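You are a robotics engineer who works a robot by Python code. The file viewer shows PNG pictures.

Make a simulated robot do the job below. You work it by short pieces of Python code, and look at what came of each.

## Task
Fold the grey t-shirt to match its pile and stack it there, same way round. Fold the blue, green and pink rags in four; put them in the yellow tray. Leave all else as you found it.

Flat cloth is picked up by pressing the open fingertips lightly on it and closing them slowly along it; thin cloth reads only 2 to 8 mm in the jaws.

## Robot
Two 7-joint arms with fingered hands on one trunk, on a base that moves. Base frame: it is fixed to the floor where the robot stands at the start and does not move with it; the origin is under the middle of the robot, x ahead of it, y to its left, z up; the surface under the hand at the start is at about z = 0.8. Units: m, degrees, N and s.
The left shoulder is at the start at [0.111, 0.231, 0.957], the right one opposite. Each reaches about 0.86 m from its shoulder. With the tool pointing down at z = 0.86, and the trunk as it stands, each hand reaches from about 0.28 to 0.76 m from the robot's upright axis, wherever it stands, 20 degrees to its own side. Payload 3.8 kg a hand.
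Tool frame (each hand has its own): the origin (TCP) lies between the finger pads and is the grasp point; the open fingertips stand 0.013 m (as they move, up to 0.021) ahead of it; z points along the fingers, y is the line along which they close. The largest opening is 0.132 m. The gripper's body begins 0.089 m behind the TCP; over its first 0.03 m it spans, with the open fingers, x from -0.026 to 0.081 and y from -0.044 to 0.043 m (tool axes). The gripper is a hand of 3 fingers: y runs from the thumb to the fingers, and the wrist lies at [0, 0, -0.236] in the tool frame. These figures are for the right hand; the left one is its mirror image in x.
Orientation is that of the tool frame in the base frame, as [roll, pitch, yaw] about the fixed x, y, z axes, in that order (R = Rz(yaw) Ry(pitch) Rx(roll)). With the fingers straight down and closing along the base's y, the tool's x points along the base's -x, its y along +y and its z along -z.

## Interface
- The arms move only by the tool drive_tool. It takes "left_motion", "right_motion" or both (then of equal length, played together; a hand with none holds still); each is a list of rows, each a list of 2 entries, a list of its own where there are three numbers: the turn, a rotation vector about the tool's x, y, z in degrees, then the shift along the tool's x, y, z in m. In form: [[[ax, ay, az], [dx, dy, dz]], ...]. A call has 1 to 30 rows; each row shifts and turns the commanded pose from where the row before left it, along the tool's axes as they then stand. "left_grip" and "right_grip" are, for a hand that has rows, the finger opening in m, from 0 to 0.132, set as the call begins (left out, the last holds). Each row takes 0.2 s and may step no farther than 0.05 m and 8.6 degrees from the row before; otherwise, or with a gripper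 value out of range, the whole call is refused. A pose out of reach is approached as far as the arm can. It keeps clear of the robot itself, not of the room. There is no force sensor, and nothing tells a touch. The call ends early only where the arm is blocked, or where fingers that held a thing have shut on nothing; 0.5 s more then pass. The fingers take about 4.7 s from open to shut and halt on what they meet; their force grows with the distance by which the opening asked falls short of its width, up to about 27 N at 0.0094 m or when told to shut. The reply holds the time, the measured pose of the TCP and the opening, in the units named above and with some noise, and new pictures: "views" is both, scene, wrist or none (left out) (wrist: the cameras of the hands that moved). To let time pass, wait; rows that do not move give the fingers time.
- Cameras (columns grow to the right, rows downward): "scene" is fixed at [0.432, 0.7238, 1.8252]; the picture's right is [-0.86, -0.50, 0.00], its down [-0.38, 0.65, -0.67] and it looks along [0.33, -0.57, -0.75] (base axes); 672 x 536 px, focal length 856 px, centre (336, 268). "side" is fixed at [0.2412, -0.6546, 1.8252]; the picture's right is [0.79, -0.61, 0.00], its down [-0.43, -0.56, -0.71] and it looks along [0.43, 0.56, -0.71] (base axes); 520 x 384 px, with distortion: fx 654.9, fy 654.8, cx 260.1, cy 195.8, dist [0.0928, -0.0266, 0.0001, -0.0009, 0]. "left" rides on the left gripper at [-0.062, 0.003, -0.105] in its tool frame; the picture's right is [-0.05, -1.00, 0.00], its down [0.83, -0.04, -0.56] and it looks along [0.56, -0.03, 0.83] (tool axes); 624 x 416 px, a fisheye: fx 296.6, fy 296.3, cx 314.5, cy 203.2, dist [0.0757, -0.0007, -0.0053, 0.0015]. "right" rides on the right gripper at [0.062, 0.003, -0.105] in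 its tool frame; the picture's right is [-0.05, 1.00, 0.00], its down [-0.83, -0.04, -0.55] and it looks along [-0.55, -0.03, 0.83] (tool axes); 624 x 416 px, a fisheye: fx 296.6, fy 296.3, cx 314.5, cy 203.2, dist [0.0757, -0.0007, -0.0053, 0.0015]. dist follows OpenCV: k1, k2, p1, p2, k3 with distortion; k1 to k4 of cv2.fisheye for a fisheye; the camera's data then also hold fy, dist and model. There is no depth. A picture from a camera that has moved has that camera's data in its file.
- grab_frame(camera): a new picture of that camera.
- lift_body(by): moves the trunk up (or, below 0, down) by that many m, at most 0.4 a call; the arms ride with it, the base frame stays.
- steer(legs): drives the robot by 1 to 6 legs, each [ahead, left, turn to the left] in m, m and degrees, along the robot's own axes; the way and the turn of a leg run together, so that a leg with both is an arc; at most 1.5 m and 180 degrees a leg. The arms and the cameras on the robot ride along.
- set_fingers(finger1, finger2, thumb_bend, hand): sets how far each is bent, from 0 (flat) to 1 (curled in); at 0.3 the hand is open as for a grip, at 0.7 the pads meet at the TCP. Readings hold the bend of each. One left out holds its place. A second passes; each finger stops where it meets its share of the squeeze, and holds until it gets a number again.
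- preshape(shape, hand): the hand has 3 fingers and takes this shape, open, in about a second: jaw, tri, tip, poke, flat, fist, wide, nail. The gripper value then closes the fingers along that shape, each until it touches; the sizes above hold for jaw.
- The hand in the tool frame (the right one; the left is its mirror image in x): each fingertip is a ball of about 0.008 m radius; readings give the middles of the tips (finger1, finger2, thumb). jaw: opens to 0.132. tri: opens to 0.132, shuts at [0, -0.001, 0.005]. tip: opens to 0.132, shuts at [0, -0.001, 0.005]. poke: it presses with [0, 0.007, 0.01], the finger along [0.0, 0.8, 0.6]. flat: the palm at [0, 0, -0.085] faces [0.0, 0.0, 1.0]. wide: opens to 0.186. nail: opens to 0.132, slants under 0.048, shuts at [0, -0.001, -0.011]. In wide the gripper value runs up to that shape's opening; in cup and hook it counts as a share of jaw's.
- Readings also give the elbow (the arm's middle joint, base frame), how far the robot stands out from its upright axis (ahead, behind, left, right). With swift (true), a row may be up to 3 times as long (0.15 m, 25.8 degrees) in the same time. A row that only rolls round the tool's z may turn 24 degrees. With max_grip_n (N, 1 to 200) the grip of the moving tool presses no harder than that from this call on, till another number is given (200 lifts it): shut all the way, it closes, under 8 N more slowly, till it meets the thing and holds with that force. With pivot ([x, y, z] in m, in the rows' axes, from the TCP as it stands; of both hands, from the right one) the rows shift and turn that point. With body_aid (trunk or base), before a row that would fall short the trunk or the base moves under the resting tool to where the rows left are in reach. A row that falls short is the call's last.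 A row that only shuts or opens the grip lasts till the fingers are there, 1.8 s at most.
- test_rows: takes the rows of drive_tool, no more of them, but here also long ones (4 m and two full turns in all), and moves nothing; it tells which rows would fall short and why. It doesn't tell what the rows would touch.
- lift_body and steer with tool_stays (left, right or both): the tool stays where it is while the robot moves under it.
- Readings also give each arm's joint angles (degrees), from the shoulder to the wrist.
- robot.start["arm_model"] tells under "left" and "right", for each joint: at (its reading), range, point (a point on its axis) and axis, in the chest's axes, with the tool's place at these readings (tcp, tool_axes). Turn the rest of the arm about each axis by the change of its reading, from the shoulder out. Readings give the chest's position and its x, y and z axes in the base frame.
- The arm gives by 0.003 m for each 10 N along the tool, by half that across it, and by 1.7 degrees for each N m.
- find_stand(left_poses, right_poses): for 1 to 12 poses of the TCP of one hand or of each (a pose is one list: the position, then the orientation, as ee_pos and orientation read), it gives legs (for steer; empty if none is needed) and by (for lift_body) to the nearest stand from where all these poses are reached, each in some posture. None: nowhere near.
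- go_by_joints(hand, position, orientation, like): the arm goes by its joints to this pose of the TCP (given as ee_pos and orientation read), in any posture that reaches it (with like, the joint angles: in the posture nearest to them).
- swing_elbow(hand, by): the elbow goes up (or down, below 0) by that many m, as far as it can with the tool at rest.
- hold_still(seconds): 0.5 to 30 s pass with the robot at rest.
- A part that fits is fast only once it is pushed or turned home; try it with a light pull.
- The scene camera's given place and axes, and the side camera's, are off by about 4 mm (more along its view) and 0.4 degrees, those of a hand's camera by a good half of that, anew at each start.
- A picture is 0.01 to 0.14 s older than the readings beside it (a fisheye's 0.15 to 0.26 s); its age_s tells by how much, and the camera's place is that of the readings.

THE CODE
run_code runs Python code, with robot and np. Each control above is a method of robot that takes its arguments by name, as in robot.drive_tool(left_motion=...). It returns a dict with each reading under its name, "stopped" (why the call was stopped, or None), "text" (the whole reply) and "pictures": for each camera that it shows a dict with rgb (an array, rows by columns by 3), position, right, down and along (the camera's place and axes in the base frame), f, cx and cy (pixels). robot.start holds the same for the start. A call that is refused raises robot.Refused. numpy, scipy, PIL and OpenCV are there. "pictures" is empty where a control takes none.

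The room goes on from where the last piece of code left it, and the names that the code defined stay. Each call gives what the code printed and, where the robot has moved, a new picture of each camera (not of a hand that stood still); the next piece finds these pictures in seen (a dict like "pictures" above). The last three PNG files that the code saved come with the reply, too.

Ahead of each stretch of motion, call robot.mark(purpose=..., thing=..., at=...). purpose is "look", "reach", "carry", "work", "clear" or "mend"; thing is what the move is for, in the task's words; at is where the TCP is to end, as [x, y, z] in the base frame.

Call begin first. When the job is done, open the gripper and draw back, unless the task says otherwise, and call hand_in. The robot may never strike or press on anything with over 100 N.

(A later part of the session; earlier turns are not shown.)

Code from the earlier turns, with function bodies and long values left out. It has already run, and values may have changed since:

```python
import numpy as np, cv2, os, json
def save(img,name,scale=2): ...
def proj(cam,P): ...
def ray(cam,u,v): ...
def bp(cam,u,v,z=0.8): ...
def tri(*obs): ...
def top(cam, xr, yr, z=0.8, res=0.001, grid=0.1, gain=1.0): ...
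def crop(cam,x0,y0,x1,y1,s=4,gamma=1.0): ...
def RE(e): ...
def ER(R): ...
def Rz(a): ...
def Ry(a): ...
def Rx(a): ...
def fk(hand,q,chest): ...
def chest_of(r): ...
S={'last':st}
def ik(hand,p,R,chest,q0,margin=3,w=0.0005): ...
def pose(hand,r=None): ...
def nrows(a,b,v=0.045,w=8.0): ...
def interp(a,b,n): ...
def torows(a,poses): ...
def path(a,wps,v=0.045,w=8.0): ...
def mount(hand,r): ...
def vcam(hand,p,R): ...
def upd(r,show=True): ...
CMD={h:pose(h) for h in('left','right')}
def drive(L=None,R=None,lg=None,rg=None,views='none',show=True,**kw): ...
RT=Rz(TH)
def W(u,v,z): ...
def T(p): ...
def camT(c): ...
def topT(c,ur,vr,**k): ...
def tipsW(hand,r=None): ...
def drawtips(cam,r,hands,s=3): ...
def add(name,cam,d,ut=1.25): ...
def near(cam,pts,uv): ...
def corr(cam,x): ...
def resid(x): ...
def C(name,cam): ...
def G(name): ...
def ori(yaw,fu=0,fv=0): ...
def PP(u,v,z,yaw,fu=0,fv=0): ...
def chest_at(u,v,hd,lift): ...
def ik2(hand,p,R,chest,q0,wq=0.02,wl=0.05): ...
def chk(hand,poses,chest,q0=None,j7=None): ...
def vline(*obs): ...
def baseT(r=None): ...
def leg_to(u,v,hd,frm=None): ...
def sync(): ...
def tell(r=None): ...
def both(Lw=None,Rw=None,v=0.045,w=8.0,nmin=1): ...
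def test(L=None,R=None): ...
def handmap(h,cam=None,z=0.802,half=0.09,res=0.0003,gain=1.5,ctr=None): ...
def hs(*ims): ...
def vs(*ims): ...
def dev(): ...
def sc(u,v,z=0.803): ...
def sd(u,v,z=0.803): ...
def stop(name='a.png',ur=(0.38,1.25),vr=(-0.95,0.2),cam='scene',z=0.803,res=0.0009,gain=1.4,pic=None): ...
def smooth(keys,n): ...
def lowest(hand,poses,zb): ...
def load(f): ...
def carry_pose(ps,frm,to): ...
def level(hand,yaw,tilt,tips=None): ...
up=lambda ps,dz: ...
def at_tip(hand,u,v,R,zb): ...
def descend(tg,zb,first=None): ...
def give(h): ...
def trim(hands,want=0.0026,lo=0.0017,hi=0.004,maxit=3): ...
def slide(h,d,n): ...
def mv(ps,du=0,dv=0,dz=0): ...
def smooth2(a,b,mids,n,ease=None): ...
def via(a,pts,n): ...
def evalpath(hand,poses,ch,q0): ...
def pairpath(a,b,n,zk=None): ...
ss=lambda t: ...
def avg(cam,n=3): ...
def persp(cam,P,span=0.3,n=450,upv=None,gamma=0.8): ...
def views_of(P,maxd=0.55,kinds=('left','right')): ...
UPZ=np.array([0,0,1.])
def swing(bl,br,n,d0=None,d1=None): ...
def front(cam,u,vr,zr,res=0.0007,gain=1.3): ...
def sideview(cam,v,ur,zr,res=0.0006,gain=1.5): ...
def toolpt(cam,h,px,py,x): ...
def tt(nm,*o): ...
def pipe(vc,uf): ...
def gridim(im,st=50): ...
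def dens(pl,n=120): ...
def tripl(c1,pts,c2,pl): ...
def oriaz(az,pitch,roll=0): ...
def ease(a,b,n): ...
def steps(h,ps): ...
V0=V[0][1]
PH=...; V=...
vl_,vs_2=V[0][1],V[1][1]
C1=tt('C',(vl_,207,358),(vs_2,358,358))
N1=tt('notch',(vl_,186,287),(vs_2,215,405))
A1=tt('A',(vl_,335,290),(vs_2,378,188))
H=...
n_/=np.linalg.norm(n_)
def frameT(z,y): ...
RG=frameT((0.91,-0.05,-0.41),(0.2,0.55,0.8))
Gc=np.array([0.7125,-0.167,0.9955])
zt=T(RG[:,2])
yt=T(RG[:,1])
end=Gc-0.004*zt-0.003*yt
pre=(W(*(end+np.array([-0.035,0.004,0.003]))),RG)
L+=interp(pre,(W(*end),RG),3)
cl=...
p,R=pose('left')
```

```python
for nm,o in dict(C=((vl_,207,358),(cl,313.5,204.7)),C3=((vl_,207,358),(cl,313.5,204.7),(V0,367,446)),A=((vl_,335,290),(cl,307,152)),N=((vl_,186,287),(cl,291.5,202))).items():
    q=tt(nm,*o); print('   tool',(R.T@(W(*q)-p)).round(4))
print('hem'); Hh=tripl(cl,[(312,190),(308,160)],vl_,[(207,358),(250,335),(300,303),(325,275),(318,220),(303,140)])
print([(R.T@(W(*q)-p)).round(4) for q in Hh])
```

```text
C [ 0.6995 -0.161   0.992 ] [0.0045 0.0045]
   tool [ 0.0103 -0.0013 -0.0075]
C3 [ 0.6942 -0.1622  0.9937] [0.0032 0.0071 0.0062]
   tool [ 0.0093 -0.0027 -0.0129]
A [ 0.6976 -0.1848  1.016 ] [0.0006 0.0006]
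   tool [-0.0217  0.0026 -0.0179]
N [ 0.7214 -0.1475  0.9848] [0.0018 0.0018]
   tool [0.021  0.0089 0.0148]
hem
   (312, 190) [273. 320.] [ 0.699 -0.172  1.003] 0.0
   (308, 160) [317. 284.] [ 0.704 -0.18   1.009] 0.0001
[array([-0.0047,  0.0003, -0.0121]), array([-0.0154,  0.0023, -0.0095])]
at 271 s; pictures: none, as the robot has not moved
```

```python
p0,R0=CMD['left']
a1=(p0+R0@np.array([0.001,0.001,0.002]),R0); a2=(p0+R0@np.array([0.002,0.002,0.005]),R0)
drive(L=[a1,a2]+[a2]*6,lg=0.0,show=False,max_grip_n=200); dev()
cs=G('scene'); cl=G('left')
save(hs(crop(cl,200,60,440,280,3,0.65),persp(cs,PH,0.14,660,UPZ,gamma=0.65)[0]),'a.png',1)
print('span',np.linalg.norm(pose('left')[0]-pose('right')[0]))
L,R=swing(PP(0.76,-0.025,1.135,-90,20,-22),PP(0.76,-0.275,1.14,90,20,22),14)
print(steps('left',L),steps('right',R))
chk('left',L[3::5],chest_of(S['last']),S['last']['left_joint angles']); chk('right',R[3::5],chest_of(S['last']),S['last']['right_joint angles'])
ok=test(L,R)
```

```text
left dev mm [ 0.5 -0.3  0.2] rot [ 0.1 -0.1 -0.1] w 0.0 tips [[-12.4, 6.9, 7.6], [12.1, 5.9, 7.1], [-0.2, -9.5, 5.7]] tipz [0.994  0.9806 0.9762] [0.7, 0.7, 0.7]
right dev mm [ 0.6 -0.7 -0.5] rot [-0.1  0.1 -0.1] w 0.0 tips [[11.9, 3.7, 5.9], [-12.0, 4.2, 5.7], [-0.2, -7.0, 3.7]] tipz [1.2398 1.231  1.2396] [0.71, 0.71, 0.7]
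span 0.26170970558999146
(np.float64(3.6), np.float64(0.016)) (np.float64(5.9), np.float64(0.012))
  l [ 0.723 -0.109  1.018] [ 120.   38. -109.  112. -141.   61.  -32.] err 0.000 0.0 elbow [0.5  0.18 1.32] wrist [ 0.53 -0.07  1.15] 
  l [ 0.74  -0.055  1.069] [ 114.   56.  -93.  106. -108.   49.  -82.] err 0.000 0.0 elbow [0.47 0.28 1.31] wrist [0.6  0.02 1.25] 
  l [ 0.76  -0.025  1.135] [ 109.   55.  -76.   82.  -76.   68. -127.] err 0.000 0.0 elbow [0.48 0.28 1.29] wrist [0.68 0.06 1.34] 
  r [ 0.767 -0.224  1.235] [131.  54. -97.  68. -62.  77. -16.] err 0.000 0.0 elbow [ 0.44 -0.44  1.38] wrist [ 0.68 -0.27  1.45] 
  r [ 0.765 -0.262  1.195] [122.  62. -91.  74. -62.  74.   9.] err 0.000 0.0 elbow [ 0.44 -0.48  1.35] wrist [ 0.69 -0.33  1.41] 
  r [ 0.76  -0.275  1.14 ] [113.  68. -87.  83. -64.  65.  37.] err 0.000 0.0 elbow [ 0.43 -0.52  1.31] wrist [ 0.68 -0.36  1.35] 
every row is in reach
at 275 s; pictures: scene, left, side, a.png
```

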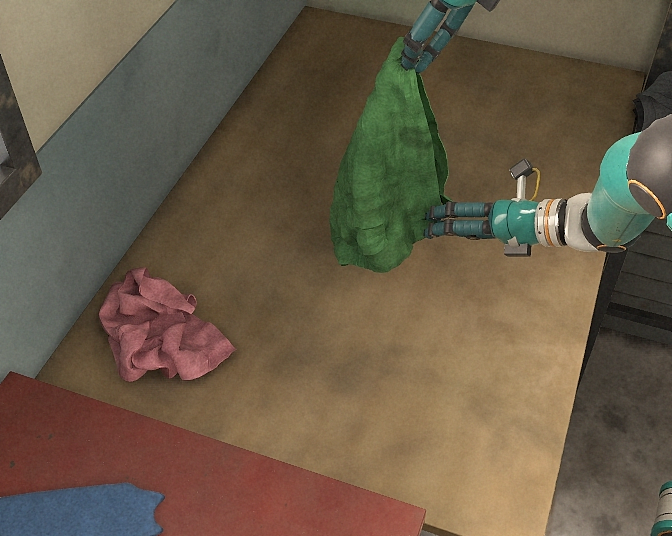

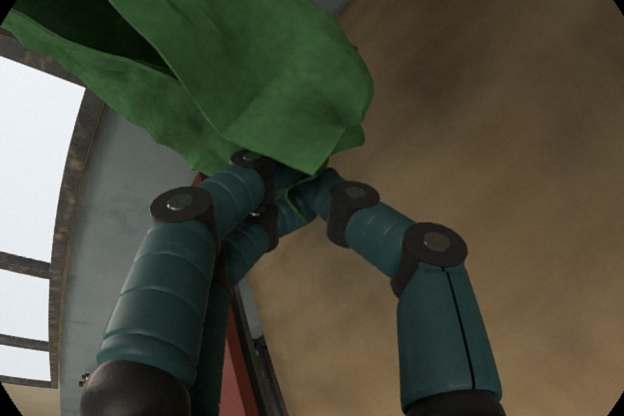

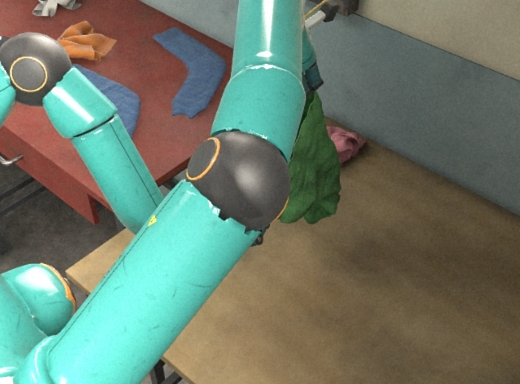

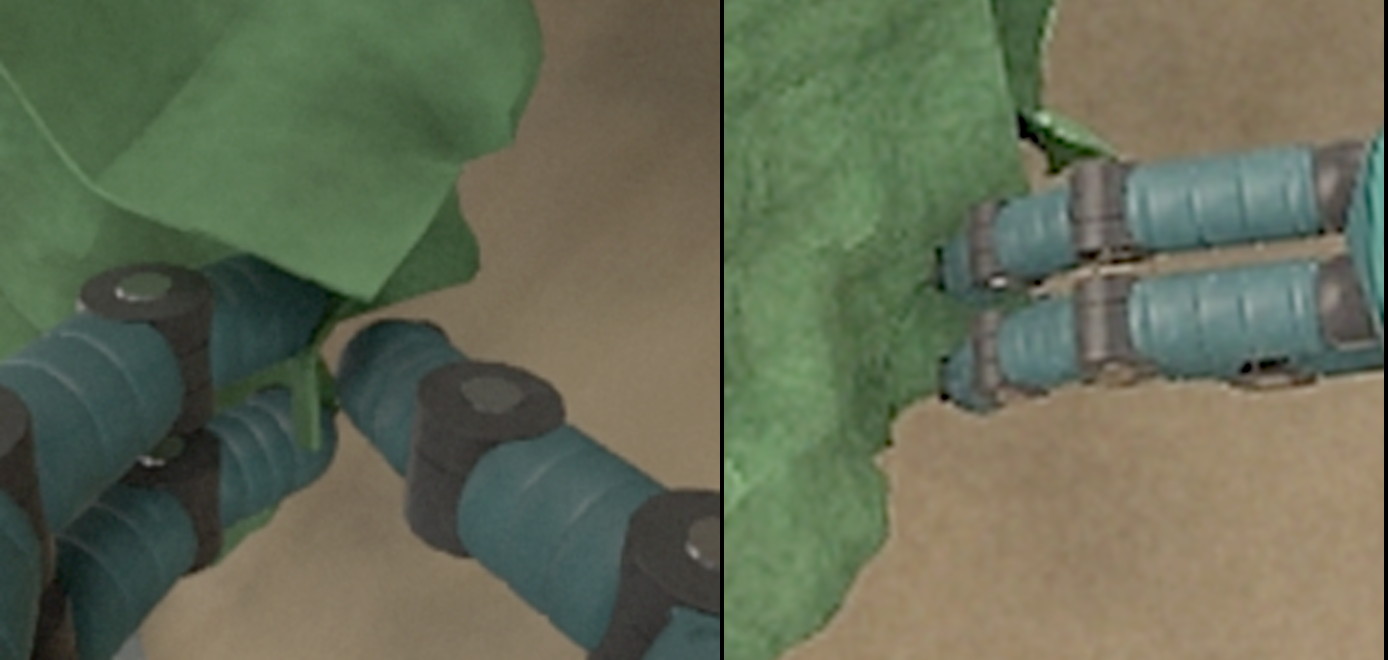

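```python
robot.mark(purpose='work',thing='green rag (spread it)',at=W(0.76,-0.025,1.135).round(3).tolist())
drive(L=L,R=R,show=False); dev(); tell()
cs=G('scene'); cl=G('left'); cr=G('right'); cd=G('side')
save(hs(crop(cl,200,60,440,280,3,0.65),crop(cr,200,60,440,280,3,0.65)),'a.png',1)
save(front(cd,0.76,(-0.4,0.1),(0.78,1.2)),'b.png',1)
```

```text
left dev mm [ 0.5 -0.1  0.1] rot [ 0.  -0.1  0. ] w 0.0 tips [[-11.9, 4.7, 5.9], [11.5, 3.5, 5.6], [0.0, -2.6, 4.3]] tipz [1.1279 1.1192 1.1225] [0.71, 0.71, 0.7]
right dev mm [ 0.6 -0.8 -0.2] rot [-0.   0.3  0.1] w 0.0 tips [[11.9, 3.7, 5.9], [-11.8, 2.9, 5.6], [0.7, -6.1, 4.1]] tipz [1.1211 1.1302 1.13  ] [0.71, 0.72, 0.7]
base T [ 0.163 -0.095  0.   ] out [0.63, 0.28, 0.43, 0.47] stopped None t 277.9 chest z 1.1758
  l [ 0.7605 -0.0251  1.1351] z [ 0.33 -0.37 -0.87] y [0.94 0.06 0.33] w 0.0 elb [0.46 0.26 1.36] q [126, 54, -105, 82, -56, 53, -135]
  r [ 0.7606 -0.2758  1.1398] z [ 0.33  0.36 -0.87] y [-0.94  0.07 -0.33] w 0.0 elb [ 0.41 -0.48  1.38] q [135, 63, -124, 82, -39, 51, 24]
at 278 s; pictures: scene, right, left, side, a.png, b.png
```

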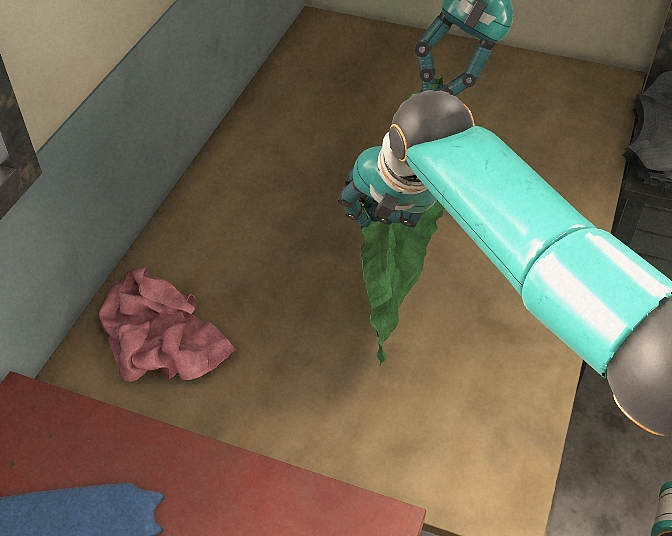

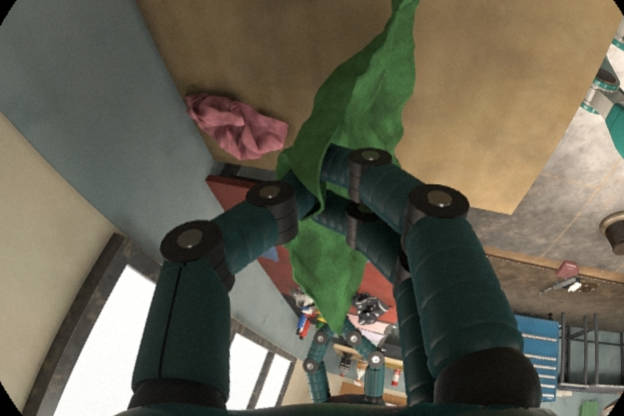

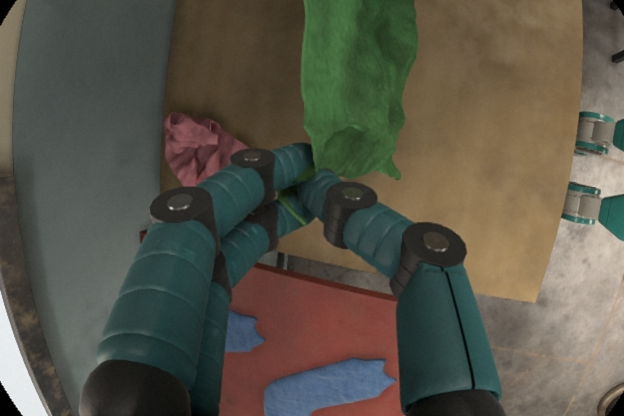

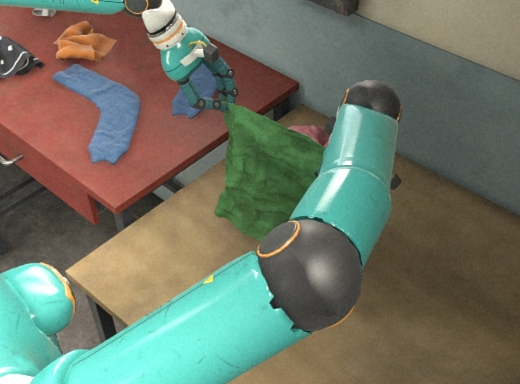

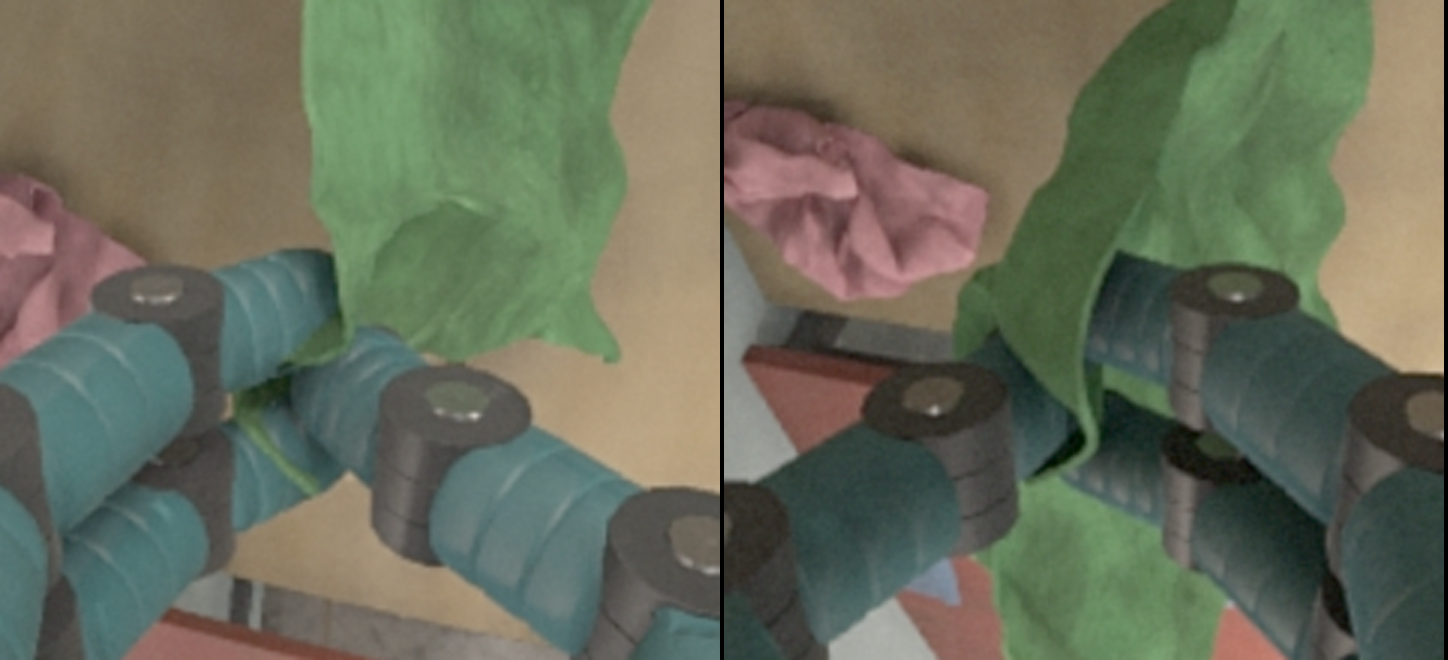

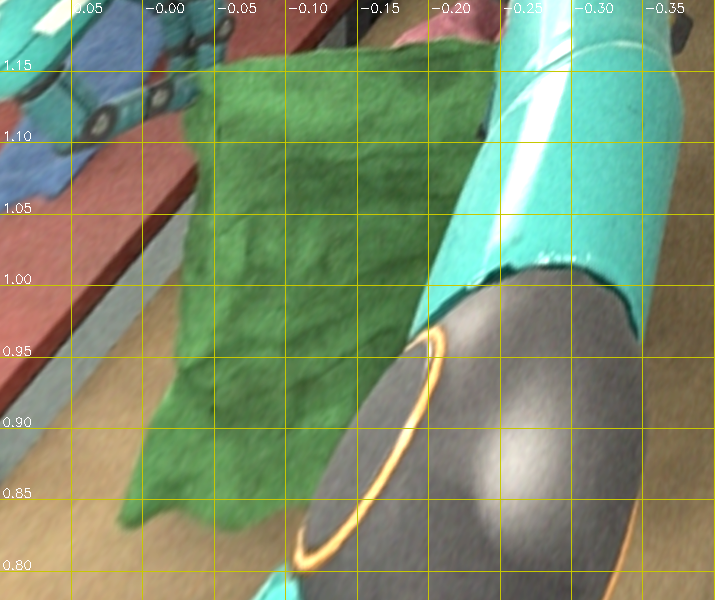

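```python
vc=-0.15; vl,vr=vc+0.131,vc-0.131
kL=[(0.76,-0.025,1.135,-90,20,-22),(0.80,vl,1.105,-90,24,-20),(0.805,vl,1.06,-90,25,-18),(0.755,vl,0.99,-90,22,-15),(0.68,vl,0.92,-90,18,-12),(0.61,vl,0.868,-90,14,-10),(0.57,vl,0.845,-90,12,-8)]
kR=[(0.76,-0.275,1.14,90,20,22),(0.80,vr,1.11,90,24,21),(0.805,vr,1.065,90,25,20),(0.755,vr,0.995,90,22,18),(0.68,vr,0.925,90,18,16),(0.61,vr,0.873,90,14,14),(0.57,vr,0.85,90,12,12)]
L=smooth(kL,20); R=smooth(kR,20)
robot.mark(purpose='work',thing='green rag (lay it flat)',at=W(0.57,vl,0.845).round(3).tolist())
if test(L,R): r=drive(L=L,R=R,show=False); dev(); tell()
k=dict(ur=(0.48,0.94),vr=(-0.38,0.08),res=0.0009,z=0.805,gain=1.5)
save(vs(hs(stop(None,cam='right',**k),stop(None,cam='left',**k)),hs(stop(None,cam='scene',**k),stop(None,cam='side',**k))),'a.png',1)
```

```text
every row is in reach
left dev mm [-0.6 -1.  -0.1] rot [-0.  0. -0.] w 0.0 tips [[-11.9, 4.7, 5.9], [11.5, 3.5, 5.6], [-0.6, -2.4, 4.0]] tipz [0.8338 0.8306 0.8326] [0.71, 0.71, 0.7]
right dev mm [ 0.6 -0.4 -0.3] rot [ 0.  0. -0.] w 0.0 tips [[11.9, 3.7, 5.9], [-11.8, 2.9, 5.6], [0.7, -6.1, 4.1]] tipz [0.8328 0.8382 0.8389] [0.71, 0.72, 0.7]
base T [ 0.163 -0.095  0.   ] out [0.45, 0.28, 0.38, 0.52] stopped None t 282.7 chest z 1.1756
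  l [ 0.5694 -0.02    0.8449] z [ 0.21 -0.14 -0.97] y [0.98 0.02 0.21] w 0.0 elb [0.5  0.21 1.29] q [116, 42, -124, 119, -111, 37, -71]
  r [ 0.5706 -0.2814  0.8497] z [ 0.21  0.21 -0.96] y [-0.98  0.02 -0.21] w 0.0 elb [ 0.44 -0.53  1.28] q [109, 67, -125, 124, -111, 34, 87]
at 283 s; pictures: scene, right, left, side, a.png
```

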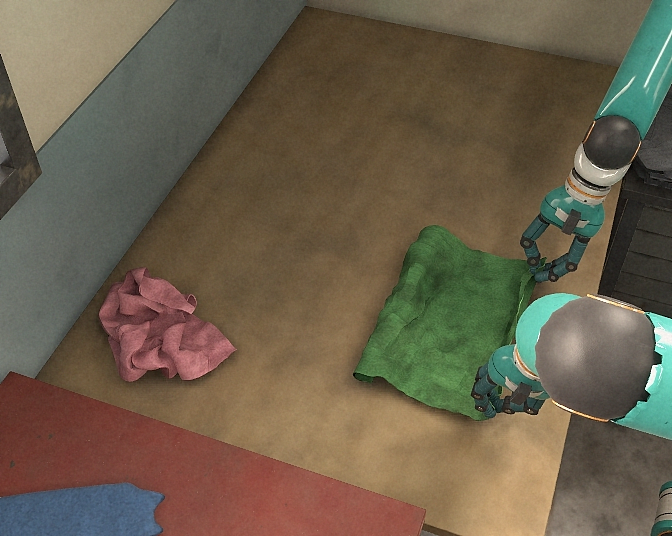

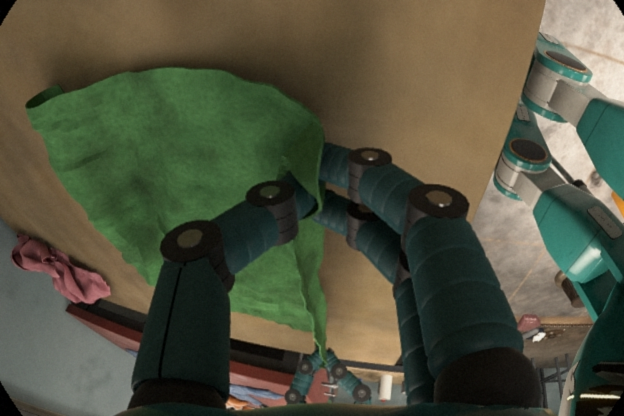

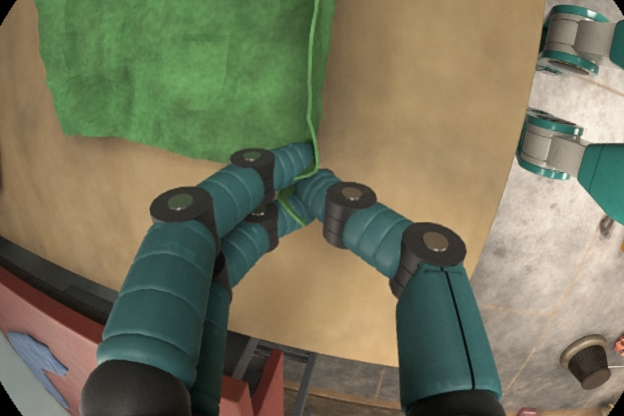

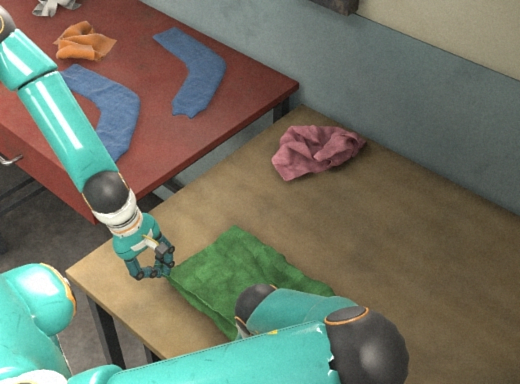

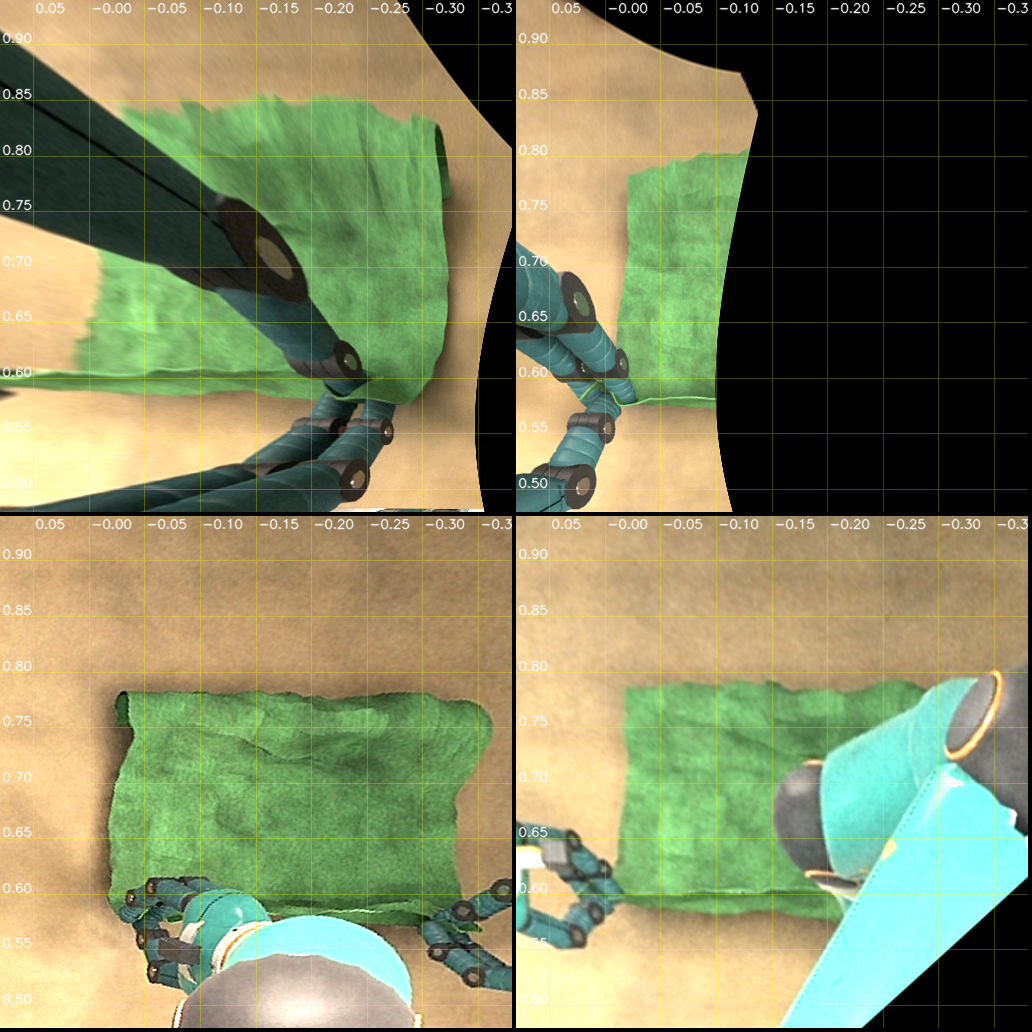

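```python
cr=avg('right',2); cs=avg('scene',4)
a,va=persp(cr,W(0.76,-0.31,0.81),0.14,560,UPZ,gamma=0.6); b,vb=persp(cs,W(0.76,-0.03,0.81),0.14,560,UPZ,gamma=0.6)
save(hs(gridim(a),gridim(b)),'a.png',1)
print(T(bp(cr,58,86,0.805)),T(bp(cs,370,381,0.803)))
```

```text
[ 0.76359061 -0.3233704   0.805     ] [ 0.75533825 -0.02848541  0.803     ]
at 283 s; pictures: a.png
```

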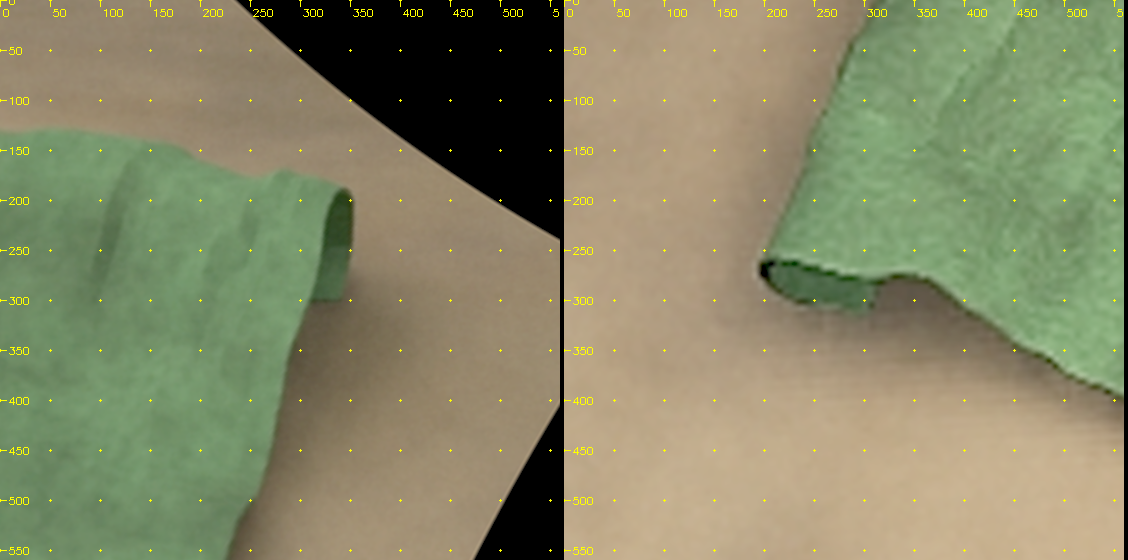

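```python
robot.mark(purpose='mend',thing='green rag (far edge rolled under)',at=W(0.545,vl,1.0).round(3).tolist())
kL=[(0.57,vl,0.845,-90,12,-8),(0.555,vl,0.92,-90,14,-12),(0.545,vl,0.998,-90,16,-15)]
kR=[(0.57,vr,0.85,90,12,12),(0.555,vr,0.925,90,14,15),(0.545,vr,1.003,90,16,18)]
L=smooth(kL,8); R=smooth(kR,8)
if test(L,R): r=drive(L=L,R=R,show=False); tell()
k=dict(ur=(0.48,0.94),vr=(-0.38,0.08),res=0.0009,z=0.805,gain=1.5)
save(vs(hs(stop(None,cam='right',**k),stop(None,cam='left',**k)),hs(stop(None,cam='scene',**k),stop(None,cam='side',**k))),'a.png',1)
```

```text
every row is in reach
base T [ 0.163 -0.095  0.   ] out [0.42, 0.28, 0.44, 0.57] stopped None t 284.8 chest z 1.1762
  l [ 0.545  -0.0194  0.9972] z [ 0.27 -0.25 -0.93] y [0.96 0.04 0.27] w 0.0 elb [0.42 0.28 1.39] q [135, 59, -121, 133, -94, 37, -81]
  r [ 0.5455 -0.281   1.0025] z [ 0.27  0.3  -0.91] y [-0.96  0.04 -0.27] w 0.0 elb [ 0.34 -0.59  1.34] q [129, 87, -121, 136, -88, 42, 70]
at 285 s; pictures: scene, right, left, side, a.png
```

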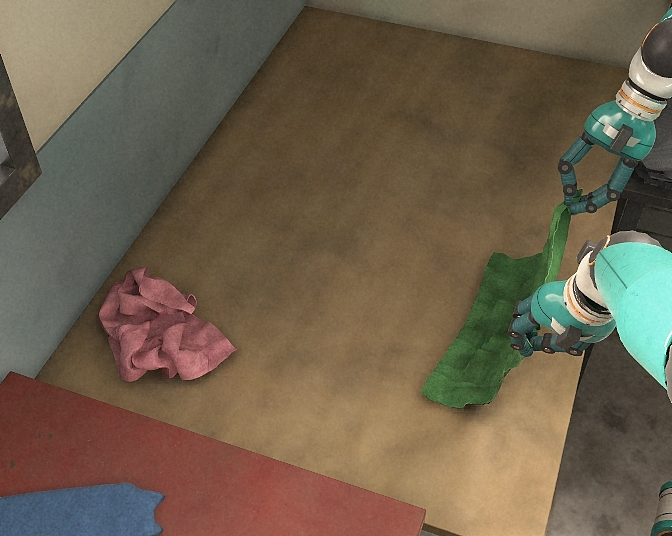

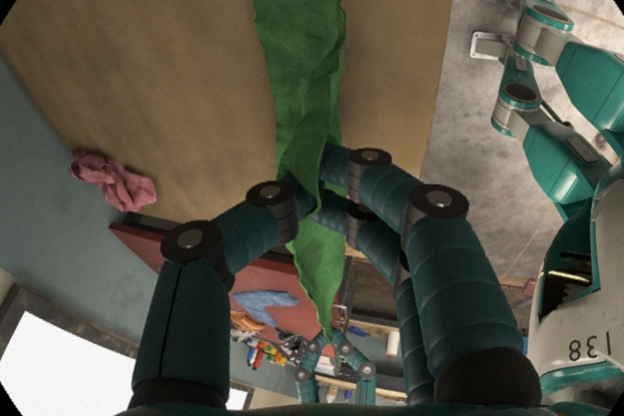

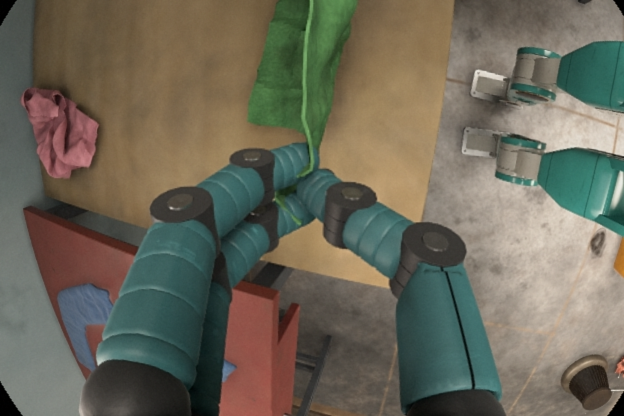

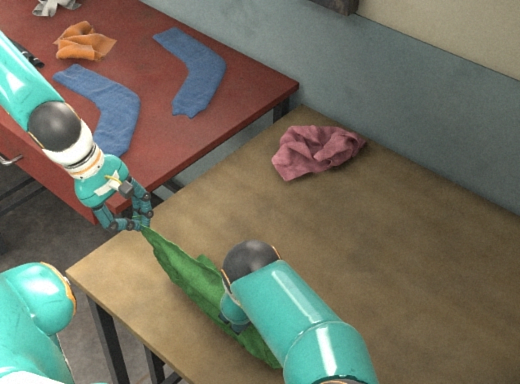

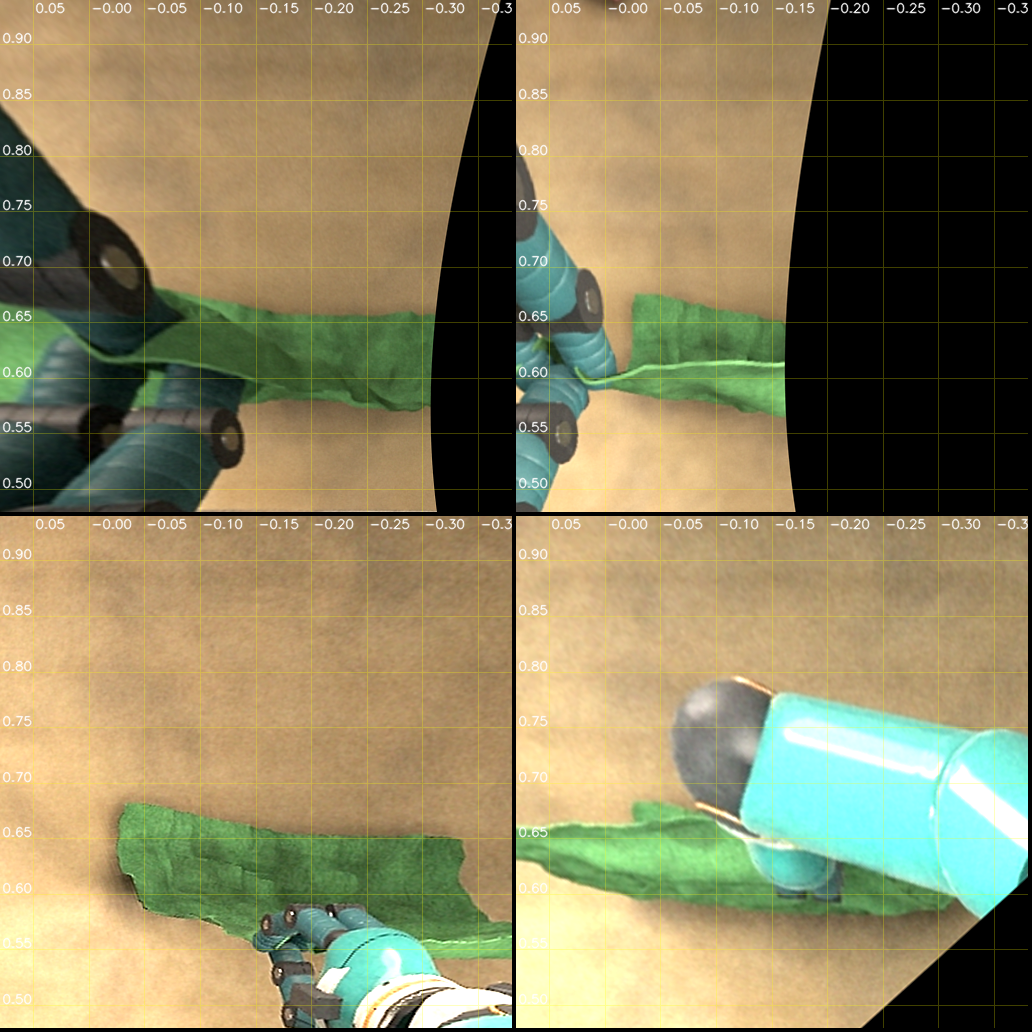

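```python
robot.mark(purpose='work',thing='green rag (first fold)',at=W(0.635,-0.04,0.835).round(3).tolist())
kL=[(0.545,vl,0.998,-90,16,-15),(0.547,-0.028,0.95,-91,10,-13),(0.56,-0.036,0.905,-92,4,-12),(0.59,-0.04,0.872,-93,0,-12)]
kR=[(0.545,vr,1.003,90,16,18),(0.540,-0.29,0.955,89,10,15),(0.548,-0.297,0.908,88,3,12),(0.572,-0.301,0.875,87,-3,10)]
L=smooth(kL,9); R=smooth(kR,9)
if test(L,R): r=drive(L=L,R=R,show=False); tell()
k=dict(ur=(0.45,0.78),vr=(-0.40,0.06),res=0.0008,z=0.805,gain=1.5)
save(vs(hs(stop(None,cam='right',**k),stop(None,cam='left',**k)),hs(stop(None,cam='scene',**k),stop(None,cam='side',**k))),'a.png',1)
```

```text
every row is in reach
base T [ 0.163 -0.095  0.   ] out [0.48, 0.28, 0.39, 0.51] stopped None t 287.2 chest z 1.1761
  l [ 0.5897 -0.0409  0.8719] z [-0.   -0.21 -0.98] y [ 1.   -0.05  0.01] w 0.0 elb [0.5  0.23 1.28] q [113, 44, -116, 106, -73, 40, -112]
  r [ 0.5729 -0.3006  0.8744] z [-0.05  0.18 -0.98] y [-1.    0.05  0.06] w 0.0 elb [ 0.44 -0.53  1.29] q [111, 67, -121, 112, -70, 45, 54]
at 287 s; pictures: scene, right, left, side, a.png
```

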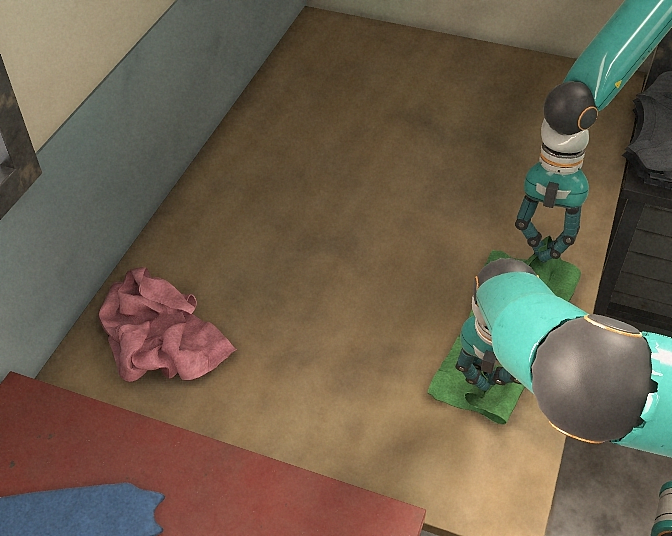

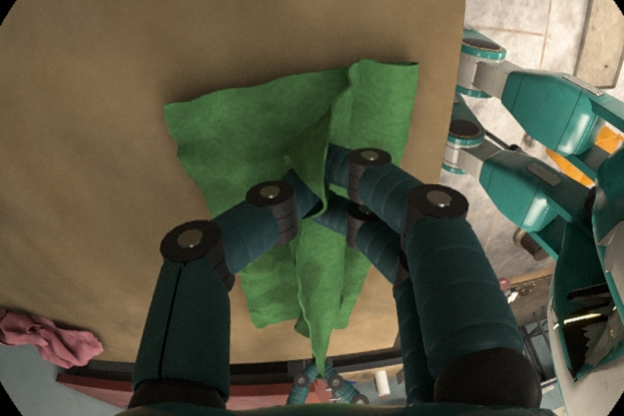

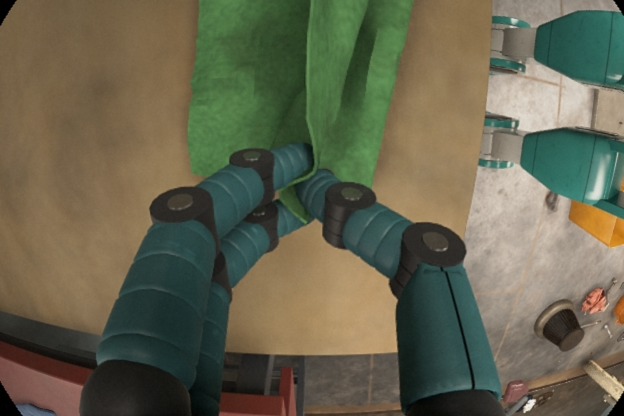

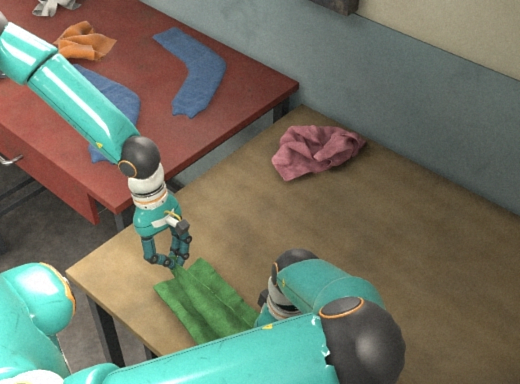

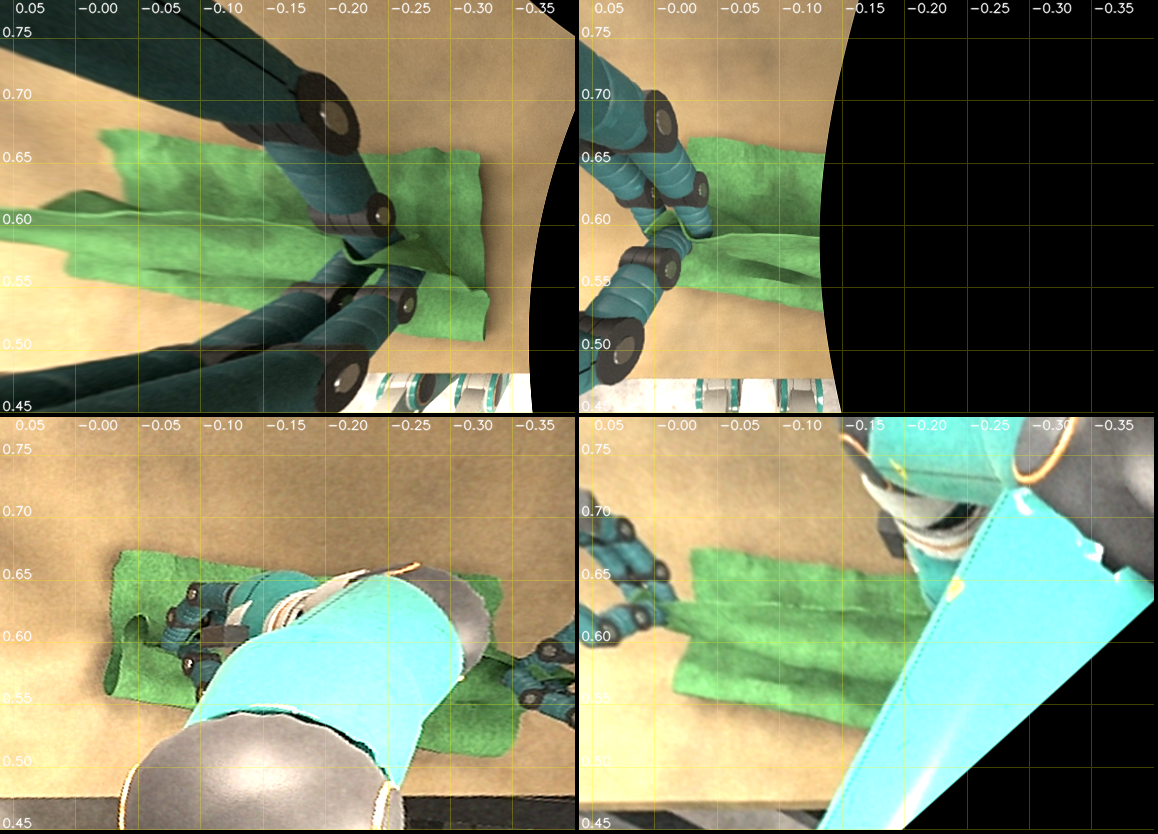

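```python
cs=avg('scene',5); cr=avg('right',2)
save(hs(sideview(cs,-0.028,(0.49,0.70),(0.78,0.90),res=0.0003,gain=1.6),sideview(cr,-0.325,(0.48,0.69),(0.77,0.89),res=0.0003,gain=1.8)),'a.png',1)
save(hs(crop(cs,415,365,525,435,7,0.6),crop(cr,300,40,440,180,3.5,0.6)),'b.png',1)
```

```text
at 287 s; pictures: a.png, b.png
```

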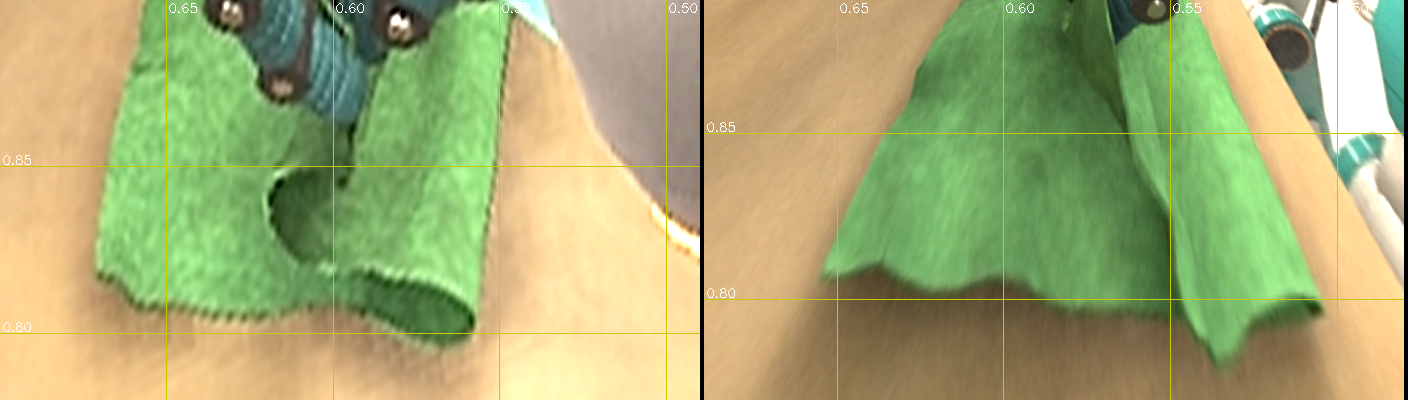

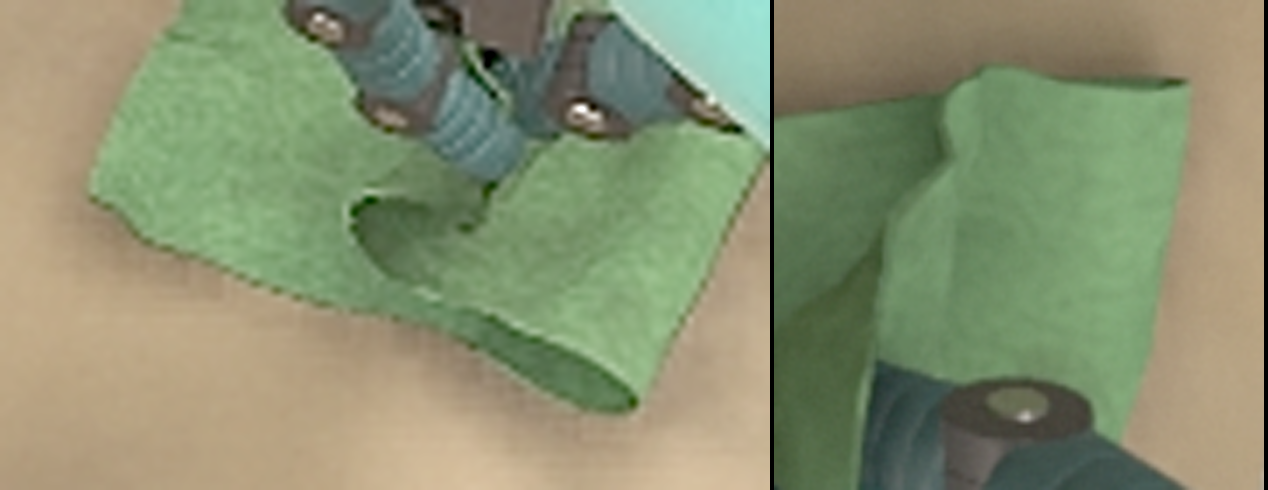

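```python
robot.mark(purpose='mend',thing='green rag (fold lies askew on the left)',at=W(0.505,-0.04,0.895).round(3).tolist())
kL=[(0.59,-0.04,0.872,-93,0,-12),(0.55,-0.04,0.91,-91,4,-12),(0.505,-0.04,0.918,-89,8,-12),(0.497,-0.04,0.888,-89,6,-12)]
kR=[(0.572,-0.301,0.875,87,-3,10),(0.55,-0.301,0.89,89,0,10),(0.527,-0.30,0.90,91,3,10),(0.525,-0.299,0.895,91,3,10)]
L=smooth(kL,8); R=smooth(kR,8)
if test(L,R): r=drive(L=L,R=R,show=False); tell()
cs=avg('scene',3); cr=avg('right',2)
save(hs(sideview(cs,-0.028,(0.46,0.70),(0.78,0.92),res=0.0004,gain=1.6),sideview(cr,-0.325,(0.46,0.70),(0.77,0.91),res=0.0004,gain=1.8)),'b.png',1)
save(vs(hs(stop(None,cam='right',**k),stop(None,cam='left',**k)),hs(stop(None,cam='scene',**k),stop(None,cam='side',**k))),'a.png',1)
```

```text
every row is in reach
base T [ 0.164 -0.095  0.   ] out [0.41, 0.28, 0.38, 0.54] stopped None t 289.3 chest z 1.1749
  l [ 0.4977 -0.0403  0.8885] z [ 0.1  -0.21 -0.97] y [0.99 0.03 0.1 ] w 0.0 elb [0.48 0.22 1.33] q [124, 45, -123, 131, -105, 34, -66]
  r [ 0.526  -0.2998  0.8947] z [ 0.05  0.17 -0.98] y [-1.   -0.01 -0.05] w 0.0 elb [ 0.4  -0.56  1.3 ] q [116, 75, -123, 129, -89, 43, 69]
at 289 s; pictures: scene, right, left, side, b.png, a.png
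```

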